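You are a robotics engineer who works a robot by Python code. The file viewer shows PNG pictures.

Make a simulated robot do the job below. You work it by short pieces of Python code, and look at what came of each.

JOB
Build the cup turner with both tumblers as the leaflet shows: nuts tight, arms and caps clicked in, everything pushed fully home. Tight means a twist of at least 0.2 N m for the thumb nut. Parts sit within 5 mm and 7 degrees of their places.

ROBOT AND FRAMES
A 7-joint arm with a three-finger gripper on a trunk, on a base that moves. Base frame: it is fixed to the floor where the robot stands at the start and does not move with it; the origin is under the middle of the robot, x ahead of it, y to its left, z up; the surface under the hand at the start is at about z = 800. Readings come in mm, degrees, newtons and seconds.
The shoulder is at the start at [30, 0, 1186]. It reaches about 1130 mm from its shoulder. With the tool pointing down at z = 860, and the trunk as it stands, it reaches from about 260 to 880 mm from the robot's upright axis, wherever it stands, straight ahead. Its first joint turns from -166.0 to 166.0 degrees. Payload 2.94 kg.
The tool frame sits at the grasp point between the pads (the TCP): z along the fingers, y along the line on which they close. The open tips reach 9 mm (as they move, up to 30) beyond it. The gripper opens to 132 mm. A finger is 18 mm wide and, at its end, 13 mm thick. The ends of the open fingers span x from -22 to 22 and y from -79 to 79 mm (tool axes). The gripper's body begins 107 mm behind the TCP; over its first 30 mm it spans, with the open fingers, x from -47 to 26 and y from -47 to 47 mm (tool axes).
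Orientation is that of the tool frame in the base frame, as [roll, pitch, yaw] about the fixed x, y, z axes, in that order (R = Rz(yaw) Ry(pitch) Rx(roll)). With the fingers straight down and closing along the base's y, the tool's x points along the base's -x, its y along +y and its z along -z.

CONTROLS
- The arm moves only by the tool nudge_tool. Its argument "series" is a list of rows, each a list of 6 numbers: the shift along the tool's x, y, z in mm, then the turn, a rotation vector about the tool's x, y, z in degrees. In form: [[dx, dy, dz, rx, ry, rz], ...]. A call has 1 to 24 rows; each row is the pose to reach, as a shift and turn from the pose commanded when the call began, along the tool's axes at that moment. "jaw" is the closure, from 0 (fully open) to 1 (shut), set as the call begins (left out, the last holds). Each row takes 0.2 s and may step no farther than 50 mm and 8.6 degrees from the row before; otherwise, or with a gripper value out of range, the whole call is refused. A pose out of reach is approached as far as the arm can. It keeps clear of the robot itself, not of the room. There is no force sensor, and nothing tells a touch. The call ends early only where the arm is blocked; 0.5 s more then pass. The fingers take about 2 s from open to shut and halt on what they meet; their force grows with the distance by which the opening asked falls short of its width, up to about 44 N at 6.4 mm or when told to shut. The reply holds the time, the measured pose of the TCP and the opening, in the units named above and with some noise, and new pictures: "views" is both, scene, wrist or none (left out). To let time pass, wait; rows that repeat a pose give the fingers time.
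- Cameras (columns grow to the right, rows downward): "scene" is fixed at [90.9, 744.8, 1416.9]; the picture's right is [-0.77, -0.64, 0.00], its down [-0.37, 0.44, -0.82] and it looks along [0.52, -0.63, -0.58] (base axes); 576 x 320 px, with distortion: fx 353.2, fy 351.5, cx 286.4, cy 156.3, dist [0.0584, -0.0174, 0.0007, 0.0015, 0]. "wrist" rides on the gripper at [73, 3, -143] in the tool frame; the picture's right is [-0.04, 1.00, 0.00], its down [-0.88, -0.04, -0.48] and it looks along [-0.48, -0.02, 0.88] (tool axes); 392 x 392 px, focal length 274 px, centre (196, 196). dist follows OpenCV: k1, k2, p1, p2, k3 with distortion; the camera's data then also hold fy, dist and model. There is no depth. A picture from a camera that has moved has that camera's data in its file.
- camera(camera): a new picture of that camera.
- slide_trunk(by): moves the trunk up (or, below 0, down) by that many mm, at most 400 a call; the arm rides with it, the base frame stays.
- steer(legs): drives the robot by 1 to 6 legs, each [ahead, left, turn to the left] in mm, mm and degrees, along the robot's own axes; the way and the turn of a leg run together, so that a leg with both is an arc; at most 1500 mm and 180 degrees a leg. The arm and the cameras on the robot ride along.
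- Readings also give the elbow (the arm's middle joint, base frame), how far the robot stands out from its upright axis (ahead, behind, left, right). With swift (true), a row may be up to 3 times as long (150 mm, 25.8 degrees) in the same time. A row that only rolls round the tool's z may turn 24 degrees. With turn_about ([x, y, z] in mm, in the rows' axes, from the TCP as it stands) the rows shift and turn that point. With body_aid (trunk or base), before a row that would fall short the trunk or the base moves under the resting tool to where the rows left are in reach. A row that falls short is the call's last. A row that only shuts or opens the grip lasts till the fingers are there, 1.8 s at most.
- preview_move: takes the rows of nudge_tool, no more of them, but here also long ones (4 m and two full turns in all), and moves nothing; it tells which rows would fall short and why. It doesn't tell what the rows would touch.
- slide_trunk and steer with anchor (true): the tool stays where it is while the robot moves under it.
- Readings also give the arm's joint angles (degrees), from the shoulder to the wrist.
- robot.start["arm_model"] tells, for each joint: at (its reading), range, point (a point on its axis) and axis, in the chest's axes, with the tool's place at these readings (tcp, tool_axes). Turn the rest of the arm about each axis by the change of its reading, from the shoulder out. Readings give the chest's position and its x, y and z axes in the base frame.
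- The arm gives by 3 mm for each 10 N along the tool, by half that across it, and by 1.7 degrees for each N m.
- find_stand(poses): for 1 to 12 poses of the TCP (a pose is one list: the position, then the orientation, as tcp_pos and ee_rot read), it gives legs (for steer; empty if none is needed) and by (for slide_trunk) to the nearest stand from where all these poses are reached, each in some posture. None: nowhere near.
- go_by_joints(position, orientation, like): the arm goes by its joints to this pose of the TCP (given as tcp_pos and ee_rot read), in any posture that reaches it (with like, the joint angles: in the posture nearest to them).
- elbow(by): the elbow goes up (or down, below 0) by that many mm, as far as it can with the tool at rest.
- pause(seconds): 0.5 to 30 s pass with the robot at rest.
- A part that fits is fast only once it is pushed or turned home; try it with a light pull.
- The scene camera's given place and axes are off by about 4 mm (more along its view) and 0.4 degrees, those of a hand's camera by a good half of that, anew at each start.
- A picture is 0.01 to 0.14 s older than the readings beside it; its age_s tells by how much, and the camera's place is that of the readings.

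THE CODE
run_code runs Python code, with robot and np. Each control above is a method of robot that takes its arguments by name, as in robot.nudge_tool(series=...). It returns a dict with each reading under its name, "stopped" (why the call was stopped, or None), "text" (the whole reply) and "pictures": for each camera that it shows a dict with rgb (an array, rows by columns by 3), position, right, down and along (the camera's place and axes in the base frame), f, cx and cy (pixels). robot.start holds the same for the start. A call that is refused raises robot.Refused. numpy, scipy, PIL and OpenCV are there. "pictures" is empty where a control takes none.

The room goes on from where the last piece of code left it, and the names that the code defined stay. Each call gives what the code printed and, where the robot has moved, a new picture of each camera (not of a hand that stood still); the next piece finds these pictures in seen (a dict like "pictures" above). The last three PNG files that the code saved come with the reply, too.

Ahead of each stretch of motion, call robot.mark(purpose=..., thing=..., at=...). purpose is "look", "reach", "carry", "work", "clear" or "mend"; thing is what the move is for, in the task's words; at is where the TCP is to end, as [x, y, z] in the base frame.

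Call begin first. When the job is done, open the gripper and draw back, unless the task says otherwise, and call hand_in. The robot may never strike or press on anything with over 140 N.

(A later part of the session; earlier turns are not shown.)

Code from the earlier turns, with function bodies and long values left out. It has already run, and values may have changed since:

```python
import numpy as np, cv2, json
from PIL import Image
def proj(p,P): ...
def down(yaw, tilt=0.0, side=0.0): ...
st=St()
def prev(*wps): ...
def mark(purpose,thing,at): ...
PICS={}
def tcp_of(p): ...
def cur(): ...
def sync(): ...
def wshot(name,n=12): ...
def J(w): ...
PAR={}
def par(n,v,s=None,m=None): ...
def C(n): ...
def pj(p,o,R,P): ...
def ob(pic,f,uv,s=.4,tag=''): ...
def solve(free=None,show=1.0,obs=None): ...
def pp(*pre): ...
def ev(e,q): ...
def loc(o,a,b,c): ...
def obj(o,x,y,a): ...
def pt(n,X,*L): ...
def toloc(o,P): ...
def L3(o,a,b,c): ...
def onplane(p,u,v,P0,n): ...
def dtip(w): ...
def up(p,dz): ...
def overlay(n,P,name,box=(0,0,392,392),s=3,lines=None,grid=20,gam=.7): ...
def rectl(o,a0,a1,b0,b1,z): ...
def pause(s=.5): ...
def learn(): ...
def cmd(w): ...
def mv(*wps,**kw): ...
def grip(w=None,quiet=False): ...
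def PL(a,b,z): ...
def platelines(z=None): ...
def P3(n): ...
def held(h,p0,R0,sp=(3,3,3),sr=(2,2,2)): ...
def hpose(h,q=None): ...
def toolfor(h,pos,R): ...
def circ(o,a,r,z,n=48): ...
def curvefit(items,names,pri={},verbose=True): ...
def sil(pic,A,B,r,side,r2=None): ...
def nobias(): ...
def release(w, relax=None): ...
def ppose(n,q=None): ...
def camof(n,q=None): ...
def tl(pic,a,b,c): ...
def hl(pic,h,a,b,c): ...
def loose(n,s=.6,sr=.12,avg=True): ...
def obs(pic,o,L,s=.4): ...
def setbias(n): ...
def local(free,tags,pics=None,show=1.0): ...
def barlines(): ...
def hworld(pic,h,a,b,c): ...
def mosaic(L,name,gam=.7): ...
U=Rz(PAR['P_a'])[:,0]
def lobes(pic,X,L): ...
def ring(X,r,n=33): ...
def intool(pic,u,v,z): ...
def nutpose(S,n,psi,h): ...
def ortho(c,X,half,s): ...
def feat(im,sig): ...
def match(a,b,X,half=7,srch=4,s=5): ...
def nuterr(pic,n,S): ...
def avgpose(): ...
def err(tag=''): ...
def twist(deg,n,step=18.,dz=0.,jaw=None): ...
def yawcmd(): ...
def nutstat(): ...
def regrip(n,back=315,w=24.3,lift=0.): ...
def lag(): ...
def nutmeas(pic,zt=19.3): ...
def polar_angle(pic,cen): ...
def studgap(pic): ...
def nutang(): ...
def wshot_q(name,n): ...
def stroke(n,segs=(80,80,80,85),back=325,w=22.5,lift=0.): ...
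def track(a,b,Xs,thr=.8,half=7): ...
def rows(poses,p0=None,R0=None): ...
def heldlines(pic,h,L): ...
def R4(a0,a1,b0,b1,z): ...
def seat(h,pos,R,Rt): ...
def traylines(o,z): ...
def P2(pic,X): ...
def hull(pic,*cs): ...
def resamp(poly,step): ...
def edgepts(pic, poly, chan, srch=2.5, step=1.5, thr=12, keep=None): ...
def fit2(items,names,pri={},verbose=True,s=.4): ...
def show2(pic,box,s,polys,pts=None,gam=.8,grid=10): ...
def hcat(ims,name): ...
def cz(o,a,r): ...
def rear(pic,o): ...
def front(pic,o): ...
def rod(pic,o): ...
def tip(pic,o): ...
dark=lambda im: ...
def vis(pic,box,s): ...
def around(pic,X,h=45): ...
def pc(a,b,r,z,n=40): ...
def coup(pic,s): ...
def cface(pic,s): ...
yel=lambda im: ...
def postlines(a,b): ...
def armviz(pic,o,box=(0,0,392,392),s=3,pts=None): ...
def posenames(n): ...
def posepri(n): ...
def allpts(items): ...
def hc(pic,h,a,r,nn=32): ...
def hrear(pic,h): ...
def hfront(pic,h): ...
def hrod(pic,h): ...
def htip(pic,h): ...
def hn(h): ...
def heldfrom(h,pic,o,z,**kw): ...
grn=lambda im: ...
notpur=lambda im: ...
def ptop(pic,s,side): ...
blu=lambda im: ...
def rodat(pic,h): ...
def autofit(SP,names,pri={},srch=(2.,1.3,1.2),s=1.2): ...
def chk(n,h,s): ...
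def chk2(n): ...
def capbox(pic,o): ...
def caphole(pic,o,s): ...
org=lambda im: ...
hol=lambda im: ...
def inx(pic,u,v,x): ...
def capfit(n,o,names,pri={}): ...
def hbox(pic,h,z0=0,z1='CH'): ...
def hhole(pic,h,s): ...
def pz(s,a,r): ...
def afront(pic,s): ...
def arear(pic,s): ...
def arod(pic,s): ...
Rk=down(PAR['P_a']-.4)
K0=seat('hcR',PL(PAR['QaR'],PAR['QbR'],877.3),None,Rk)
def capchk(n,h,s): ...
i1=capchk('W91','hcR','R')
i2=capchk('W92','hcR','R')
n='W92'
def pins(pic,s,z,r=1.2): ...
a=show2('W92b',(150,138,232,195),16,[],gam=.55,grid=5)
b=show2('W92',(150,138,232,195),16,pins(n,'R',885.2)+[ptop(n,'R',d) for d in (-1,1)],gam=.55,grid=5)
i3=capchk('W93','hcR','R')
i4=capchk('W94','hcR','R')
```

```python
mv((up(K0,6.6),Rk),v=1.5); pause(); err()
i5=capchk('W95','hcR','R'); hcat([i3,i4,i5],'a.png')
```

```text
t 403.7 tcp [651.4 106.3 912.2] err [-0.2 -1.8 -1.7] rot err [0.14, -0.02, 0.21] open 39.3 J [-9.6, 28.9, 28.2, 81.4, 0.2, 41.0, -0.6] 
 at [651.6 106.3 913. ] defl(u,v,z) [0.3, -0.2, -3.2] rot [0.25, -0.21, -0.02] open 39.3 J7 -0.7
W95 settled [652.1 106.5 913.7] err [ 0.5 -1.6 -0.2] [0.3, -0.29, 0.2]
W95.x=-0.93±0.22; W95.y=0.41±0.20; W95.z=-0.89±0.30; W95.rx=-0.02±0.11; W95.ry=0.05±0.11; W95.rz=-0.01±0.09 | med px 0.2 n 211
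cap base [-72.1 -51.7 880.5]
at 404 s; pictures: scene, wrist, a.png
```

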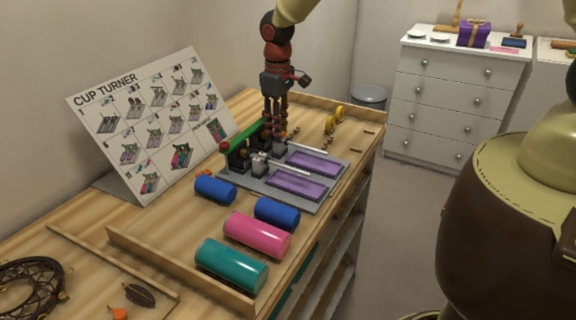

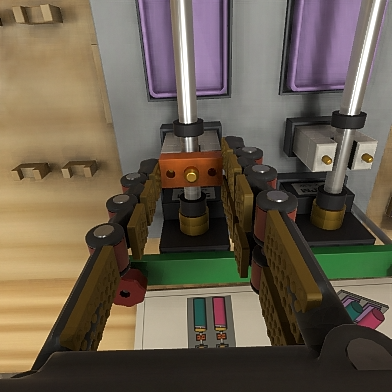

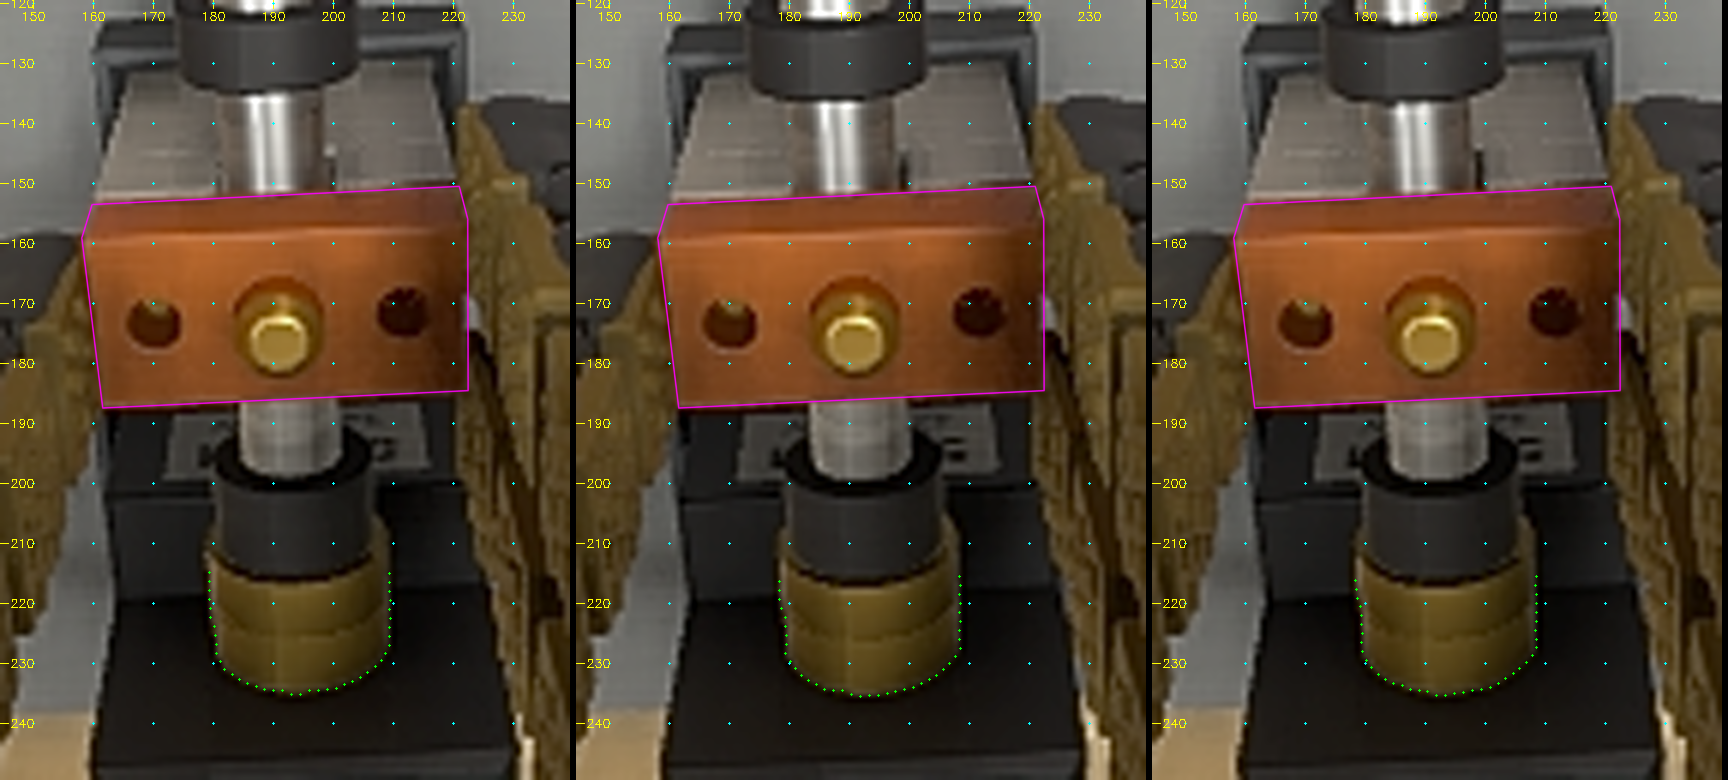

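```python
mv((up(K0,-2),Rk),v=3,quiet=True)
mark('clear','right cap',up(K0,40))
mv((up(K0,2),Rk),v=3,jaw=J(50),quiet=True); grip(50,quiet=True)
Rc_=down(PAR['cL_a']-90); G=L3('cL',0,0,809+2+29.5)
H_=up(G,26)
mid=PL(-40,40,975)
prev((up(K0,55),Rk),(up(G,130),Rc_),(G,Rc_))
print(toloc('P',G),np.hypot(G[0]-30,G[1]))
```

```text
every row is in reach
[ 65.8 123.5 840.5] 785.1759065371284
at 406 s; pictures: scene, wrist
```

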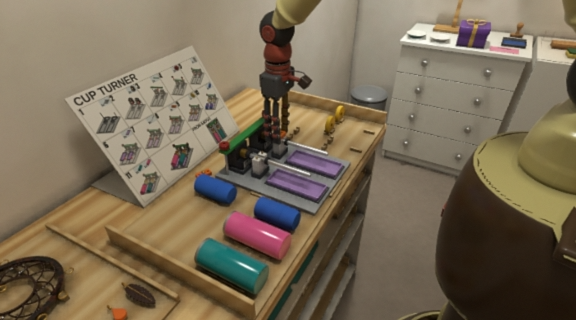

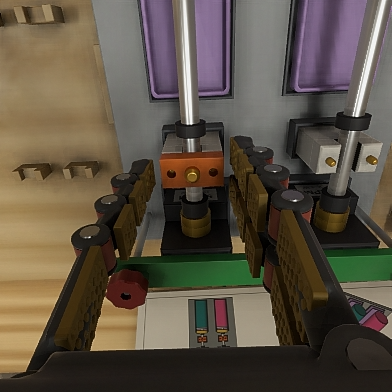

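```python
mark('reach','left cap',G)
st.b=np.array([0,.5,1.6]); st.bR=np.eye(3)
mv((up(K0,62),Rk),(up(G,140),Rc_),(H_,Rc_),v=32,blend=28,vend=3,acc=4); pause(); err()
n='W96'; wshot(n); loose(n)
items=capfit(n,'cL',['cL_x','cL_y','cL_a']+posenames(n),{**posepri(n),'cL_x':(754,.5),'cL_y':(303.8,.5),'cL_a':(78.9,.3)})
print(toloc('cL',ppose(n)[0]))
hcat([show2(n,(0,0,392,392),3,[capbox(n,'cL'),caphole(n,'cL',1),caphole(n,'cL',-1)],allpts(items),grid=20)],'a.png')
```

```text
t 410.5 tcp [753.4 300.9 866.5] err [-0.6 -2.4  1.6] rot err [-0.06, -0.29, 0.03] open 49.7 J [-22.6, 55.7, 16.9, 51.7, -0.1, 55.2, 33.8] 
 at [754.  301.5 866. ] defl(u,v,z) [-0.4, -2.3, -0.5] rot [-0.04, -0.21, 0.07] open 49.7 J7 33.8
W96 settled [754.1 301.7 865.8] err [ 0.1 -1.6  0.9] [-0.03, -0.13, 0.11]
cL_x=754.04±0.40; cL_y=303.50±0.52; cL_a=78.87±0.24; W96.x=-0.17±0.41; W96.y=0.22±0.53; W96.z=0.24±0.45; W96.rx=-0.01±0.12; W96.ry=-0.09±0.12; W96.rz=-0.04±0.12 | med px 0.19 n 134
[ -1.5  -0.2 866. ]
at 411 s; pictures: scene, wrist, a.png
```

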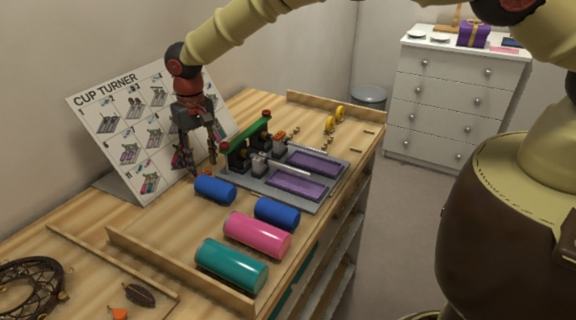

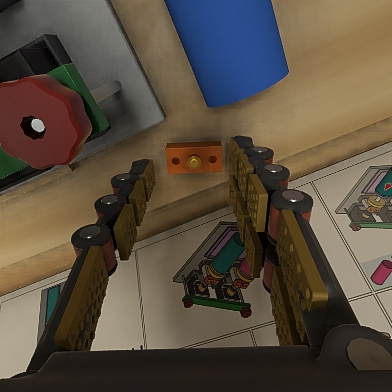

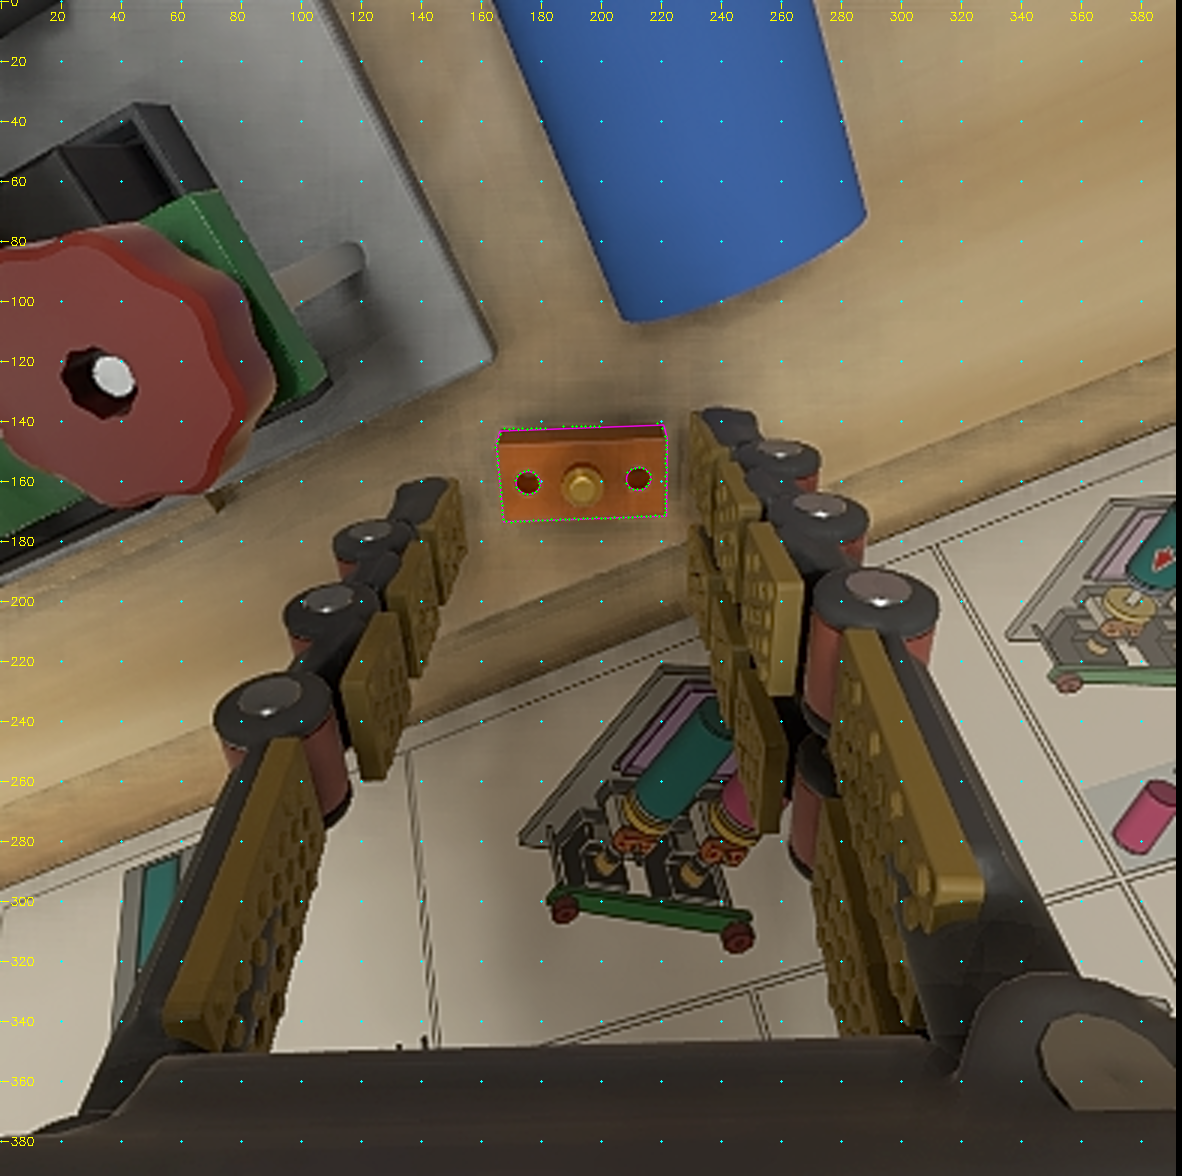

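```python
setbias('W96'); Rc_=down(PAR['cL_a']-90); G=L3('cL',0,0,809+2+29.5)
mv((up(G,14),Rc_),(G,Rc_),v=6,blend=5,vend=2); p_,_=err()
assert np.linalg.norm(p_-G)<2.6
grip(); pause(); err()
n='W97'; wshot(n); loose(n)
obj('cLg',PAR['cL_x'],PAR['cL_y'],PAR['cL_a'])
items=capfit(n,'cLg',['cLg_x','cLg_y','cLg_a'])
heldfrom('hcL',n,'cLg',809.,sp=(1,1,.7),sr=(.5,.5,.5)); print(hpose('hcL'))
i0=show2(n,(130,120,260,220),6,[capbox(n,'cLg'),caphole(n,'cLg',1),caphole(n,'cLg',-1)],allpts(items),grid=10)
assert 37<st.last['opening']<41
Rk=down(PAR['P_a']); K0=seat('hcL',PL(PAR['QaL'],PAR['QbL'],877.3),None,Rk)
mark('carry','left cap',K0)
mv((up(G,138),Rc_),(up(K0,68),Rk),(up(K0,17),Rk),v=30,blend=25,vend=3,acc=5); pause(); err()
n='W98'; wshot(n); loose(n)
hcat([i0,show2(n,(20,90,240,250),5,[hbox(n,'hcL'),hhole(n,'hcL',1),hhole(n,'hcL',-1)]+[f(n,s) for s in 'LR' for f in (afront,coup)]+[ptop(n,'L',d) for d in (-1,1)],grid=10)],'a.png')
```

```text
bias [-0.  -1.4  1.1] [-0.04, -0.22, 0.07]
 t 412.6 tcp [754.5 302.5 841.3] err [ 0.4 -2.4  1.9] rot err [-0.09, -0.51, 0.1] open 49.7 J [-22.7, 58.0, 17.1, 50.5, -0.1, 53.9, 33.8] 
 at [754.  303.3 840.7] defl(u,v,z) [-0.1, -0.2, 0.2] rot [-0.04, -0.23, 0.08] open 49.7 J7 33.8
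 t 413.9 tcp [754.6 302.5 841.8] err [ 0.5 -2.4  2.4] rot err [-0.23, -0.18, 0.2] open 39.4 J [-22.7, 58.1, 17.0, 50.3, -0.2, 54.3, 33.9] 
 at [754.4 303.1 841.5] defl(u,v,z) [0.3, -0.5, 1.0] rot [-0.19, -0.0, 0.07] open 39.4 J7 33.9
W97 settled [754.4 303.8 841.2] err [ 0.3 -1.1  1.8] [-0.22, -0.26, 0.08]
cLg_x=754.83±0.07; cLg_y=302.57±0.09; cLg_a=78.76±0.34 | med px 0.27 n 118
(array([-0.5, -0.3, 32.5]), array([[-0.,  1., -0.],
       [ 1.,  0., -0.],
       [-0., -0., -1.]]))
 t 417.8 tcp [628.5 208.  926.9] err [-1.5 -1.9  1.3] rot err [-0.19, 0.06, -0.29] open 39.4 J [-19.1, 28.2, 28.2, 80.4, 0.0, 43.0, 9.1] 
 at [629.6 208.9 926.5] defl(u,v,z) [-0.3, 0.5, -0.3] rot [-0.09, 0.19, -0.3] open 39.4 J7 9.1
W98 settled [630.6 209.6 926.1] err [ 0.6 -0.3  0.4] [-0.06, -0.11, -0.16]
at 418 s; pictures: scene, wrist, a.png
```

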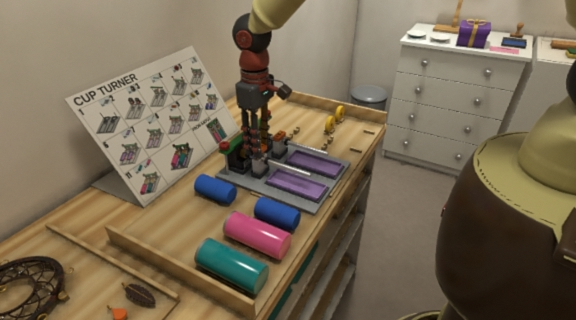

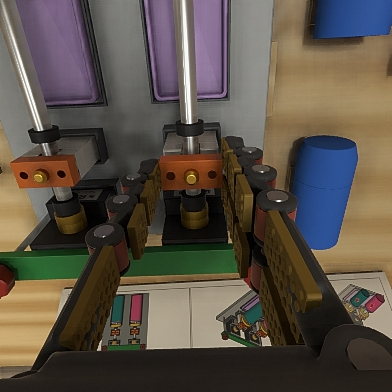

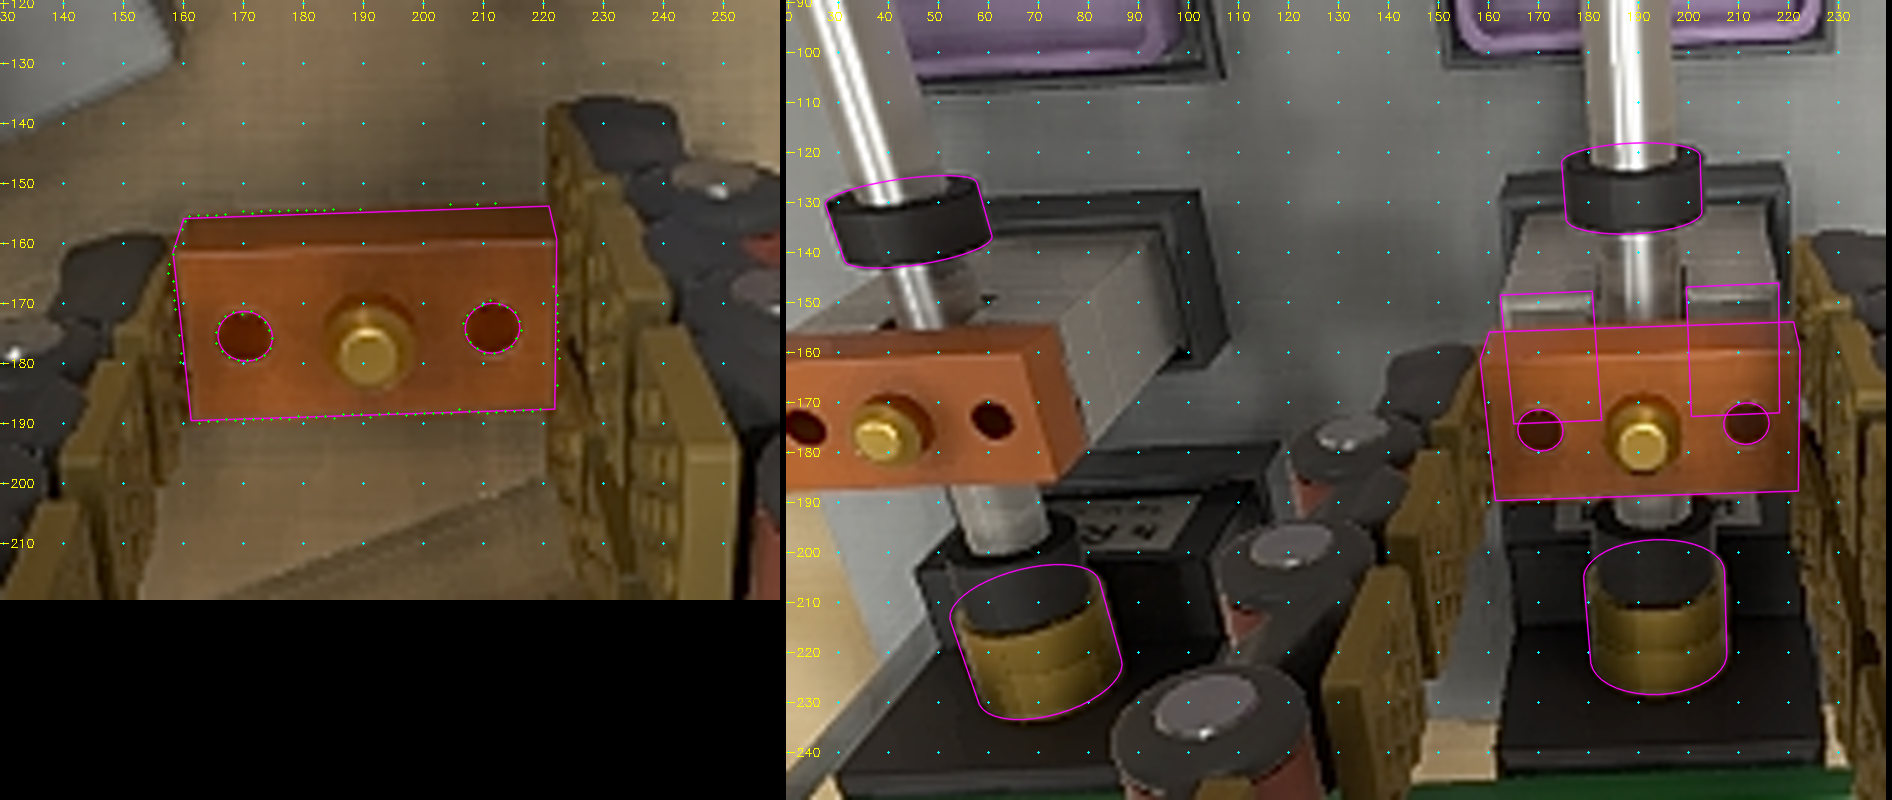

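```python
n='W98'
items=autofit([(n,lambda:coup(n,'R'),yel,lambda u,v:v>216),(n,lambda:coup(n,'L'),yel,lambda u,v:v>211),(n,lambda:ptop(n,'L',1),blu,lambda u,v:v<152),(n,lambda:ptop(n,'L',-1),blu,lambda u,v:v<152)],
  posenames(n)+['QaL','QbL'],{**posepri(n),'QaL':(-72.8,.4),'QbL':(51.8,.3)},srch=(2.5,1.5,1.2))
setbias(n); print(toloc('P',hworld(n,'hcL',0,0,0)),toloc('P',hworld(n,'hcL',13.3,0,0)),toloc('P',hworld(n,'hcL',-13.3,0,0)))
for k,v in dict(XaR=-72.,XbR=-52.2,Xz0=878.,Xz1=888.5).items(): par(k,v)
def xr(z): return rectl('P',PAR['XaR']-10,PAR['XaR']+10,PAR['XbR']-20,PAR['XbR']+20,PAR[z])
it2=autofit([(n,lambda:hull(n,xr('Xz0'),xr('Xz1')),lambda im:im[...,0]-im[...,2],None)],['XaR','XbR','Xz0','Xz1'],{'XaR':(-72,.7),'XbR':(-52.2,.5)},s=.6)
hcat([show2(n,(0,125,110,200),9,[],gam=.6),show2(n,(0,125,110,200),8,[P2(n,xr('Xz0')),P2(n,xr('Xz1'))],allpts(it2),gam=.6)],'a.png')
```

```text
W98.x=-1.53±0.38; W98.y=-1.03±0.23; W98.z=0.62±0.43; W98.rx=-0.10±0.11; W98.ry=0.08±0.12; W98.rz=-0.09±0.11; QaL=-72.14±0.33; QbL=51.62±0.29 | med px 0.2 n 112
bias [-1.  -1.4  1. ] [-0.16, -0.03, -0.25]
[-73.9  51.9 894.2] [-73.7  65.2 894.2] [-74.   38.6 894.2]
XaR=-71.92±0.44; XbR=-53.57±0.64; Xz0=877.06±1.32; Xz1=888.37±0.90 | med px 0.11 n 122
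at 418 s; pictures: a.png
```

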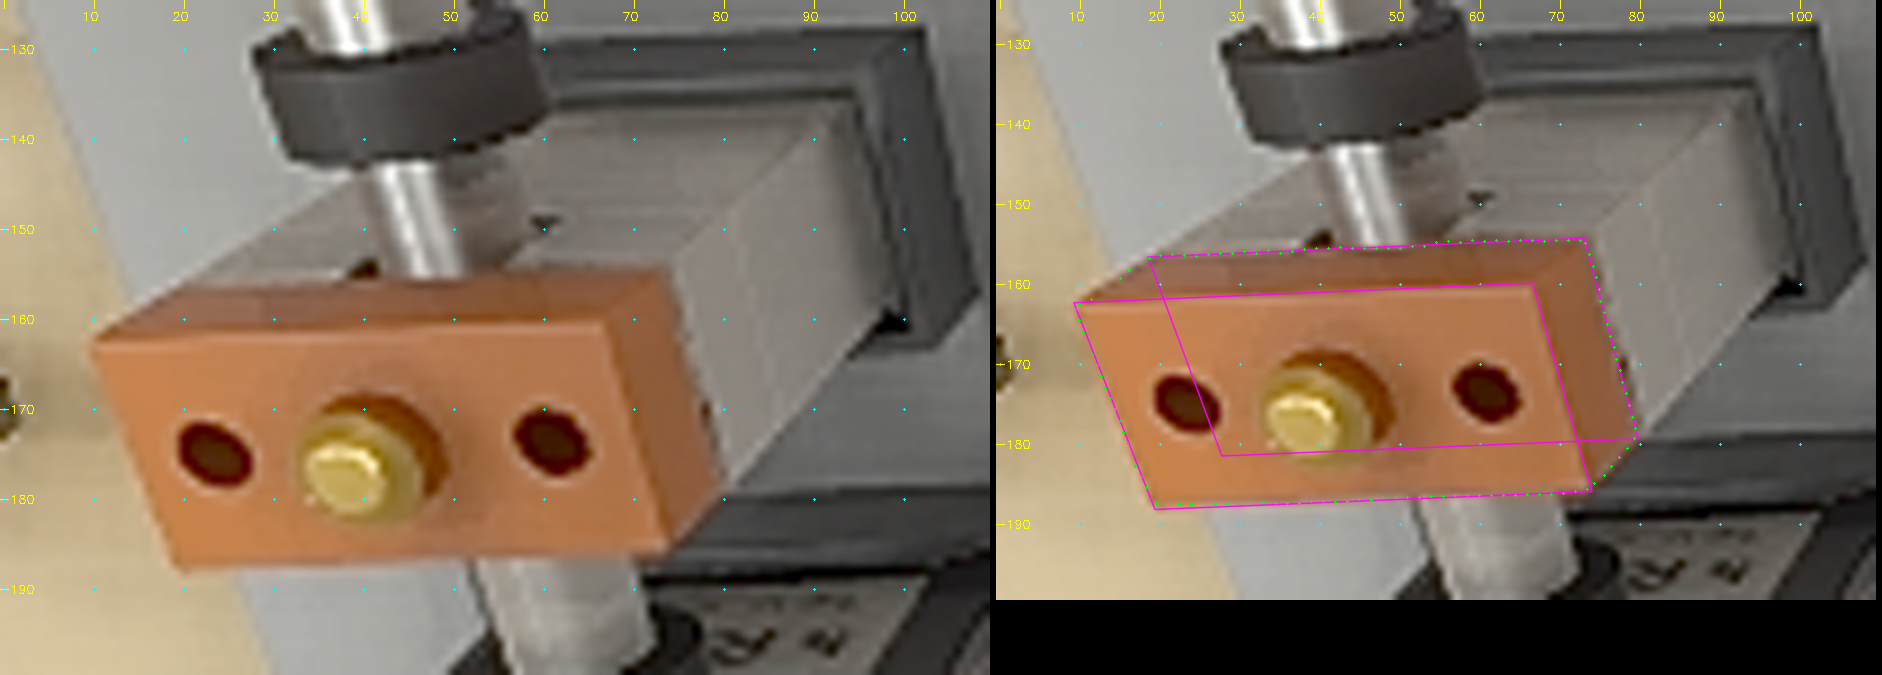

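```python
Rk=down(PAR['P_a']+.3)
K0=seat('hcL',PL(PAR['QaL']-.2,PAR['QbL'],877.3),None,Rk); print(K0)
mv((up(K0,13),Rk),(up(K0,3.5),Rk),v=3,blend=2,vend=2); p_,_=err()
assert p_[2]-K0[2]<5.8
mark('work','left cap onto its pins',K0)
mv((up(K0,-7),Rk),v=2.5,vend=2); pause(); err()
i1=capchk('W99','hcL','L'); hcat([i2,i1],'a.png')
```

```text
[630.5 208.4 909.8]
 t 419.6 tcp [631.5 207.2 913.7] err [ 0.  -2.6  1.5] rot err [-0.02, -0.21, -0.12] open 39.4 J [-18.9, 29.1, 28.7, 80.1, 0.2, 41.6, 8.0] 
 at [631.7 207.2 913.8] defl(u,v,z) [1.0, -1.5, 0.5] rot [0.15, -0.16, 0.13] open 39.4 J7 8.0
 t 420.8 tcp [631.4 207.8 912.7] err [-0.1 -2.  11. ] rot err [-0.27, 0.05, -0.11] open 39.4 J [-19.0, 30.1, 28.5, 79.2, 0.0, 42.2, 8.2] 
 at [631.5 208.2 912. ] defl(u,v,z) [0.9, -0.4, 9.2] rot [-0.07, 0.25, 0.1] open 39.4 J7 8.2
W99 settled [631.4 208.5 911.3] err [-0.1 -1.4  9.6] [-0.17, 0.28, -0.17]
W99.x=0.02±0.32; W99.y=-0.23±0.21; W99.z=0.42±0.38; W99.rx=-0.06±0.11; W99.ry=-0.06±0.12; W99.rz=0.05±0.11 | med px 0.1 n 87
cap base [-71.7  51.2 879.3]
at 421 s; pictures: scene, wrist, a.png
```

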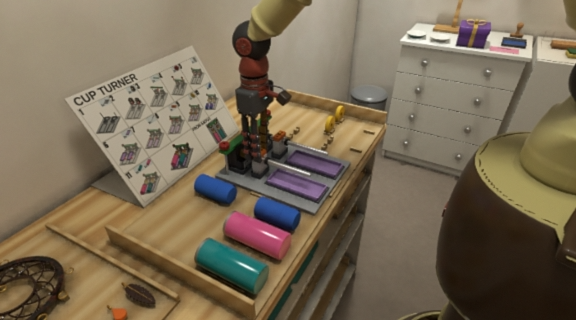

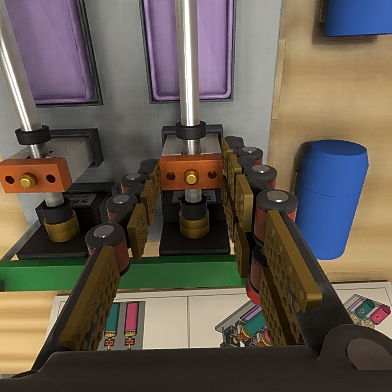

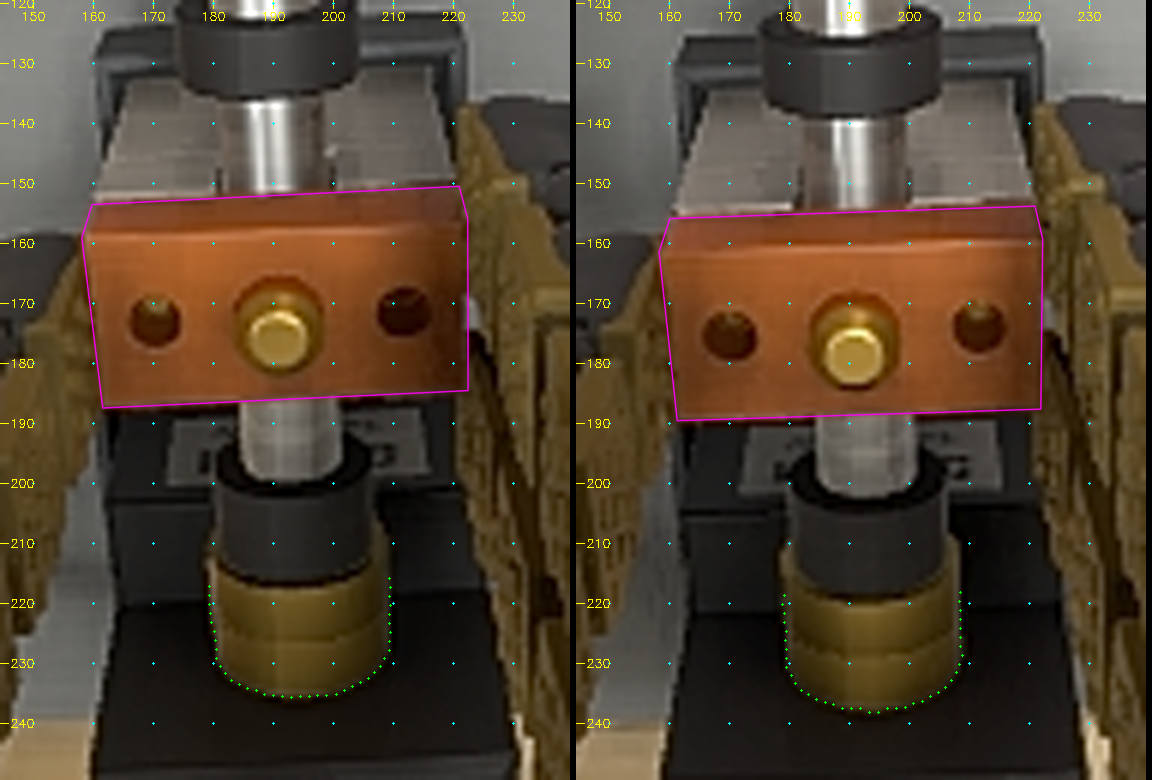

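```python
mv((up(K0,6.2),Rk),v=4,vend=1.5); pause(); err()
i2=capchk('W100','hcL','L'); hcat([i1,i2],'a.png')
hcat([show2('W88',(240,50,392,250),5,[]),show2('W83',(0,95,150,185),6,[])],'b.png')
for X in [np.array([615.6,-112.6,842.]),np.array([627.4,-190,843.])]:
    row=[]
    for n in PICS:
        if not n.startswith('W'): continue
        c=C(n); d=X-c['position']
        if d@c['along']<50: continue
        u,v=proj(c,X)[0]
        if 15<u<377 and 15<v<340: row.append((round(float(np.linalg.norm(d))),n,round(u),round(v),n+'.x' in PAR))
    print(sorted(row)[:16])
```

```text
t 422.6 tcp [630.5 208.1 917.4] err [-1.  -1.7  2.5] rot err [0.08, -0.19, -0.01] open 39.4 J [-18.9, 28.8, 28.7, 80.2, 0.2, 41.8, 8.0] 
 at [630.9 208.  916.5] defl(u,v,z) [0.3, -0.5, 0.6] rot [0.16, -0.15, 0.16] open 39.4 J7 8.0
W100 settled [631.1 207.8 915.7] err [-0.4 -2.   0.8] [-0.08, -0.18, -0.16]
W100.x=-0.48±0.34; W100.y=-0.02±0.22; W100.z=0.85±0.38; W100.rx=0.06±0.11; W100.ry=-0.00±0.12; W100.rz=0.06±0.11 | med px 0.11 n 80
cap base [-72.2  51.  884.1]
[(164, 'W83', 78, 133, True), (164, 'W84', 79, 135, True), (189, 'W40', 253, 255, True), (215, 'W39', 248, 216, True), (225, 'W88', 364, 203, True), (244, 'W62', 187, 283, True), (245, 'W57', 374, 37, True), (275, 'W61', 190, 247, True), (361, 'W38', 45, 257, False), (362, 'W59', 139, 322, True), (364, 'W36', 322, 270, False), (367, 'W37', 295, 284, False), (368, 'W29', 297, 280, True), (368, 'W34', 298, 282, False), (368, 'W35', 299, 282, False), (369, 'W31', 298, 282, False)]
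[(158, 'W89', 333, 126, True), (182, 'W88', 317, 111, True), (190, 'W40', 134, 257, True), (214, 'W58', 358, 167, True), (215, 'W39', 146, 219, True), (249, 'W57', 329, 148, True), (271, 'W62', 102, 301, True), (299, 'W61', 116, 264, True), (412, 'W29', 355, 292, True), (412, 'W34', 357, 294, False), (412, 'W35', 358, 293, False), (412, 'W37', 353, 297, False), (413, 'W31', 356, 294, False), (416, 'W38', 49, 305, False), (421, 'W45', 362, 269, True), (431, 'W0', 119, 205, True)]
at 423 s; pictures: scene, wrist, a.png, b.png
```

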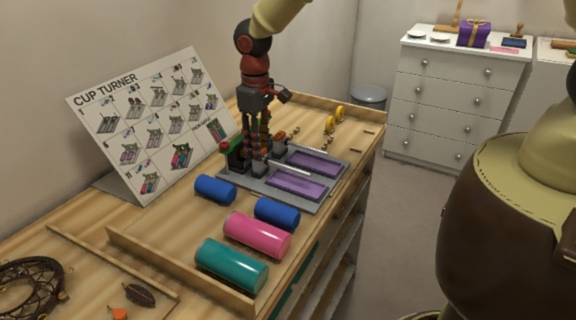

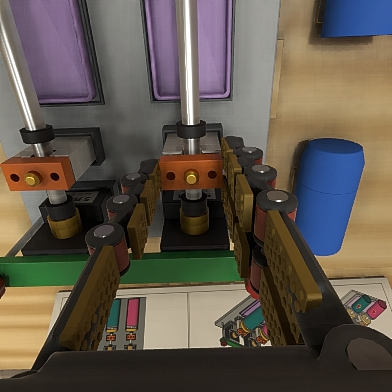

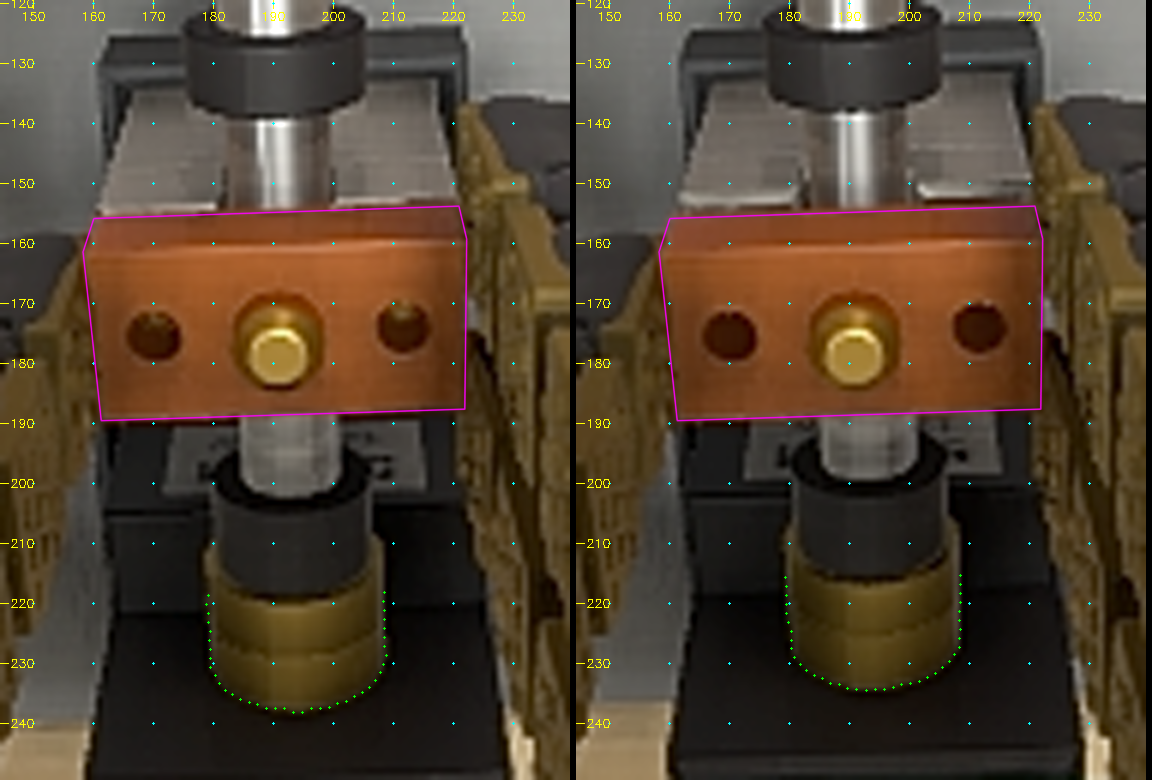

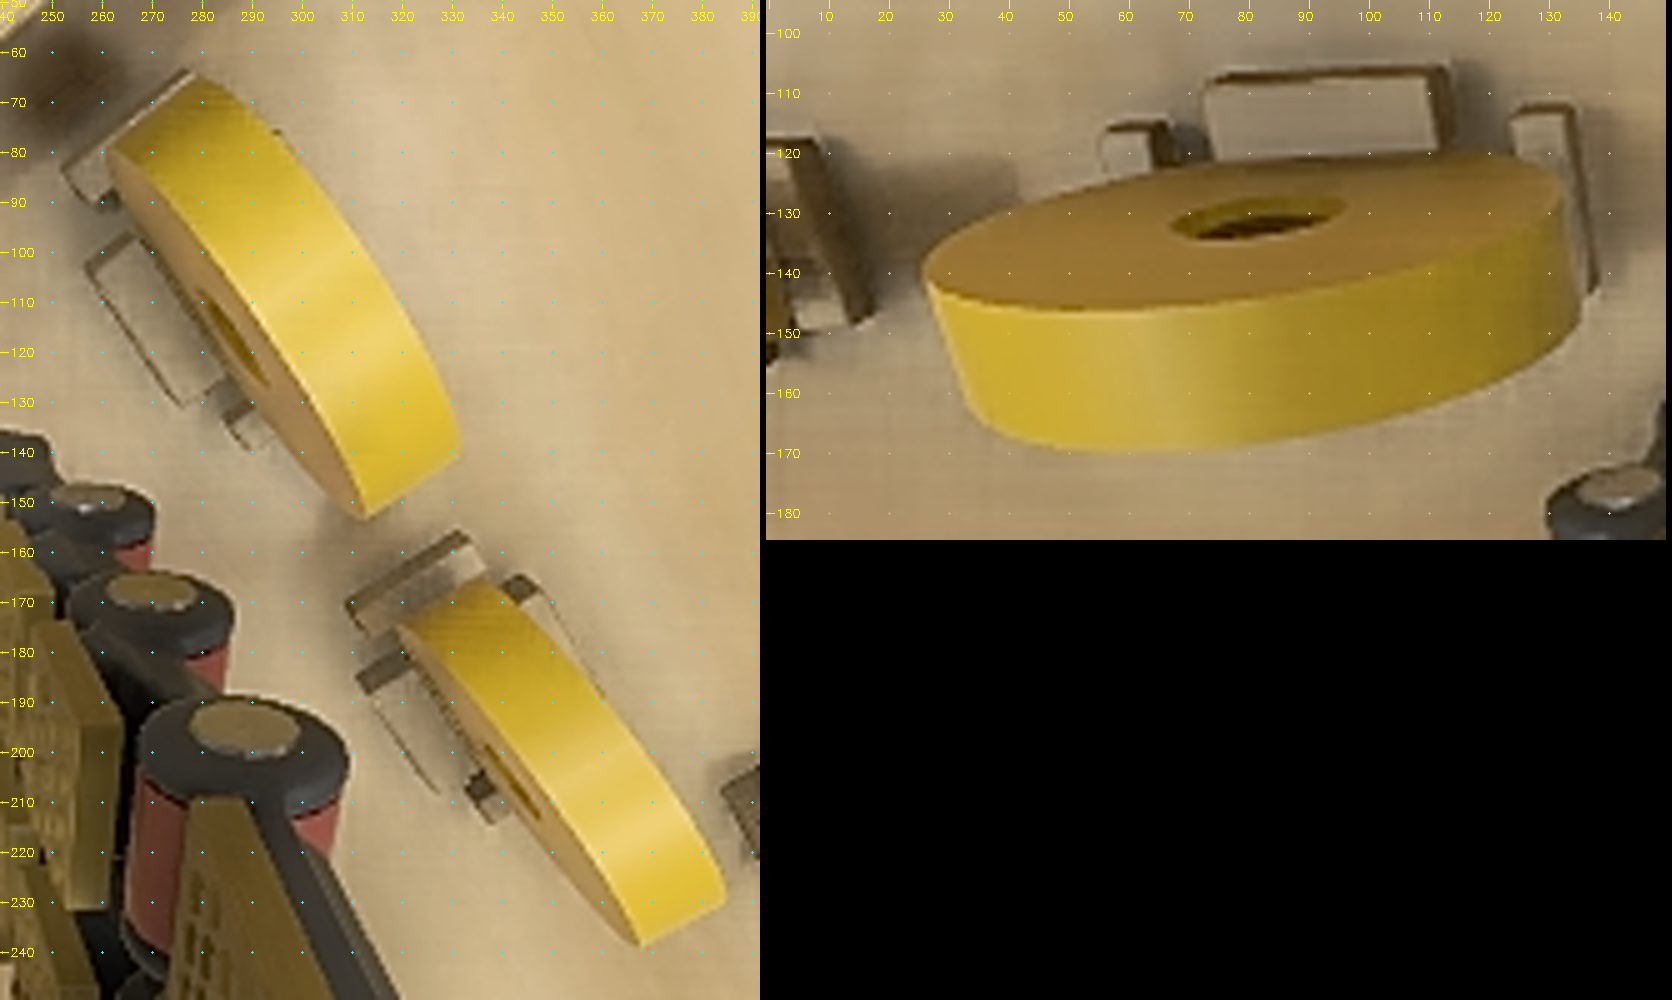

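```python
mark('mend','left cap onto its pins',K0)
mv((up(K0,-11)-.5*U,Rk),v=3,vend=2); pause(); err()
i1=capchk('W101','hcL','L')
mv((up(K0,1),Rk),(up(K0,4.3),Rk),v=3,blend=.5,vend=1,acc=1); pause(); err()
i2=capchk('W102','hcL','L'); hcat([i1,i2],'a.png')
```

```text
t 424.4 tcp [631.  208.5 912. ] err [ 0.  -1.2 14.3] rot err [-0.08, 0.08, -0.21] open 39.4 J [-19.0, 30.2, 28.5, 79.1, 0.0, 42.1, 8.3] 
 at [631.9 209.2 911.5] defl(u,v,z) [2.0, 0.5, 12.7] rot [-0.09, 0.23, 0.02] open 39.4 J7 8.3
W101 settled [632.5 209.7 911. ] err [ 1.5  0.  13.3] [-0.18, 0.14, -0.23]
W101.x=-1.05±0.34; W101.y=-1.29±0.22; W101.z=0.46±0.38; W101.rx=-0.09±0.11; W101.ry=0.06±0.12; W101.rz=-0.01±0.11 | med px 0.1 n 86
cap base [-71.5  51.4 879. ]
 t 426.2 tcp [631.8 208.  912.3] err [ 0.3 -1.8 -0.7] rot err [-0.14, -0.13, -0.12] open 39.4 J [-19.0, 29.2, 28.7, 80.0, 0.1, 41.6, 8.2] 
 at [631.6 208.2 912.8] defl(u,v,z) [1.0, -0.4, -1.2] rot [0.14, -0.05, 0.11] open 39.4 J7 8.0
W102 settled [631.3 208.5 913.3] err [-0.2 -1.3  0.2] [0.0, -0.05, -0.16]
W102.x=-0.39±0.40; W102.y=-0.13±0.21; W102.z=-0.79±0.44; W102.rx=-0.01±0.11; W102.ry=-0.01±0.12; W102.rz=0.02±0.11 | med px 0.19 n 78
cap base [-71.9  51.6 880. ]
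at 427 s; pictures: scene, wrist, a.png
```

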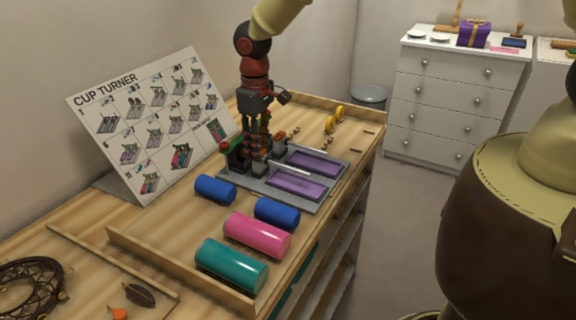

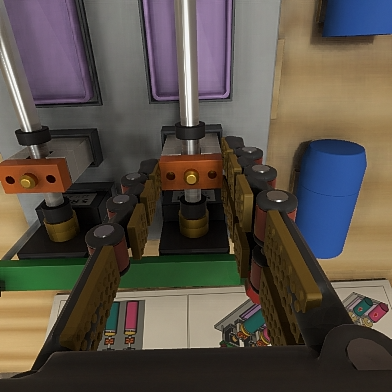

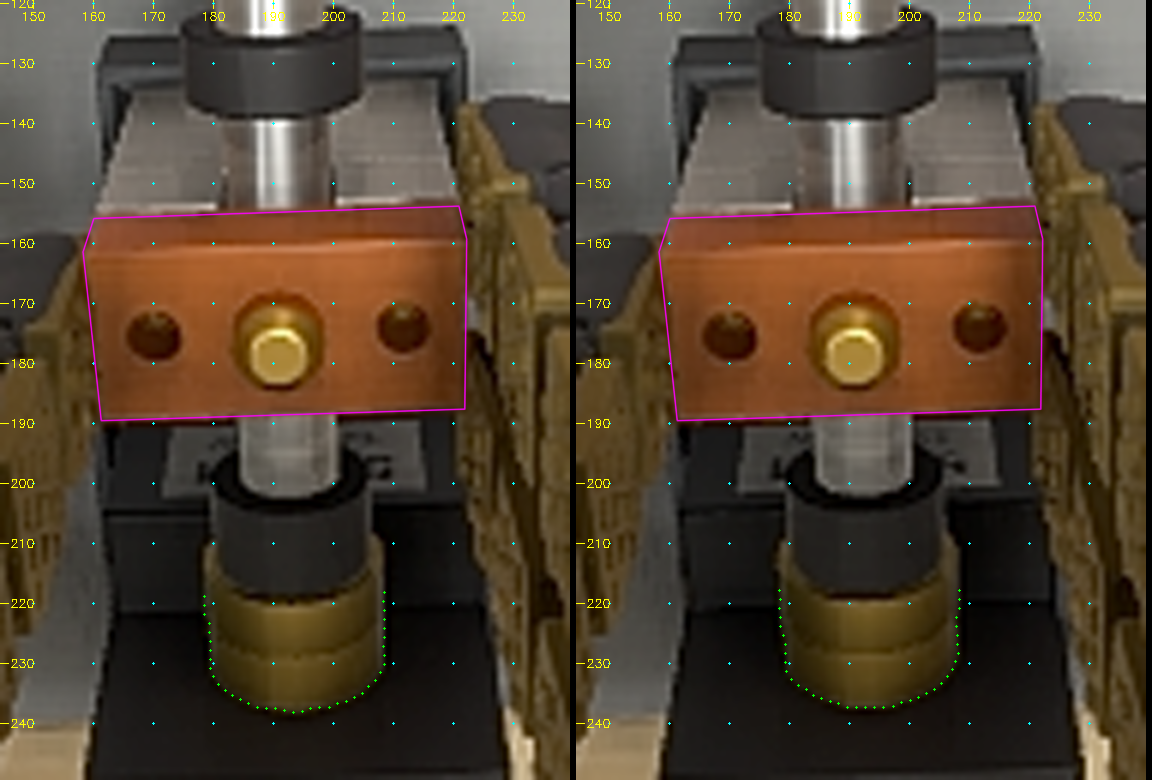

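```python
obj('d1',621.5,-111.5,10.4); obj('d2',635,-188.6,10.4)
for k,v in dict(Dr=30.5,Dt=6.5,Dz=841,Dh=8.2).items(): par(k,v)
def dcir(o,a,r): return circ(o,ev(a,PAR),ev(r,PAR),PAR['Dz'],48)
def disc(pic,o): return hull(pic,dcir(o,'Dt','Dr'),dcir(o,'-Dt','Dr'))
def dface(pic,o,s,r='Dr'): return hull(pic,dcir(o,f'{s}*Dt',r))
ylw=lambda im:(im[...,0]+im[...,1])/2-im[...,2]*1.3
views=[('W83','d1'),('W88','d1'),('W88','d2'),('W89','d2'),('W57','d2'),('W58','d2'),('W73','d1'),('W61','d1')]
def showd(items=None):
    ims=[]
    for n,o in views:
        im=show2(n,around(n,L3(o,0,0,841),62),3,[disc(n,o),dface(n,o,-1),dface(n,o,-1,'Dh')],[q for p,f,Q in (items or []) if p==n for q in Q],grid=20); cv2.putText(im,n,(10,360),0,.8,(255,255,255),2); ims.append(im)
    Image.fromarray(np.vstack([np.hstack(ims[:4]),np.hstack(ims[4:])])).save('a.png')
SP=[(n,(lambda n=n,o=o:disc(n,o)),ylw,None) for n,o in views[:7]]
items=autofit(SP,['d1_x','d1_y','d1_a','d2_x','d2_y','d2_a','Dr','Dt','Dz'],srch=(6,4,2,1.3),s=.6)
showd(items); print(toloc('P',L3('d1',0,0,'Dz')),toloc('P',L3('d2',0,0,'Dz')))
```

```text
d1_x=622.33±0.04; d1_y=-111.91±0.06; d1_a=10.28±0.12; d2_x=636.47±0.04; d2_y=-192.88±0.05; d2_a=9.40±0.14; Dr=27.89±0.04; Dt=5.95±0.03; Dz=834.79±0.07 | med px 0.39 n 756
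[-138.5 -261.7  834.8] [-139.2 -343.9  834.8]
at 427 s; pictures: a.png
```

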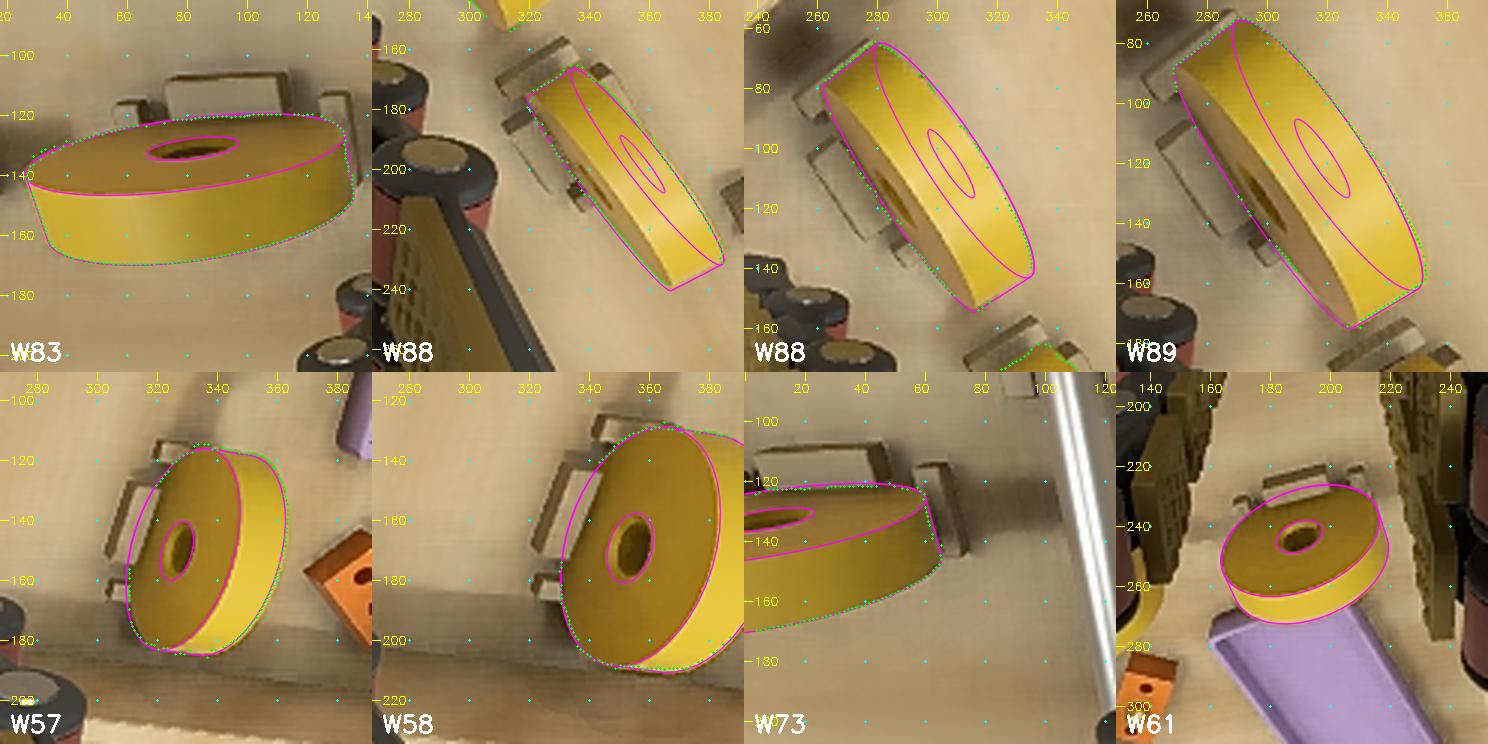

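```python
mv((up(K0,-2),Rk),v=3,quiet=True)
mark('clear','left cap',up(K0,40))
mv((up(K0,2),Rk),v=3,jaw=J(48),quiet=True); grip(48,quiet=True)
Rd=down(PAR['P_a']+90); G=L3('d1',0,0,PAR['Dz']+13+30)
mv((up(K0,34),Rk),v=14,vend=10,quiet=True)
mark('reach','left disc',G)
st.b=np.array([0,-1.5,1.2]); st.bR=np.eye(3)
H_=up(G,24)
mv((up(G,72),Rd),(H_,Rd),v=36,w=8.2,blend=28,vend=3,acc=5,jaw=J(26)); pause(); err()
n='W103'; wshot(n); loose(n)
hcat([show2(n,(0,0,392,392),3,[disc(n,'d1'),disc(n,'d2')],grid=20)],'a.png')
```

```text
t 434.4 tcp [ 619.5 -112.5  901.7] err [-2.8 -2.1  1.1] rot err [-0.28, -0.15, 0.03] open 25.6 J [10.7, 25.5, 31.7, 84.7, -0.3, 37.6, -110.8] 
 at [ 620.6 -111.7  902.5] defl(u,v,z) [-1.7, 0.5, 0.8] rot [-0.3, -0.14, 0.03] open 25.6 J7 -110.8
W103 settled [ 621.7 -110.8  903.3] err [-0.7 -0.4  2.7] [-0.32, -0.13, 0.02]
at 435 s; pictures: scene, wrist, a.png
```

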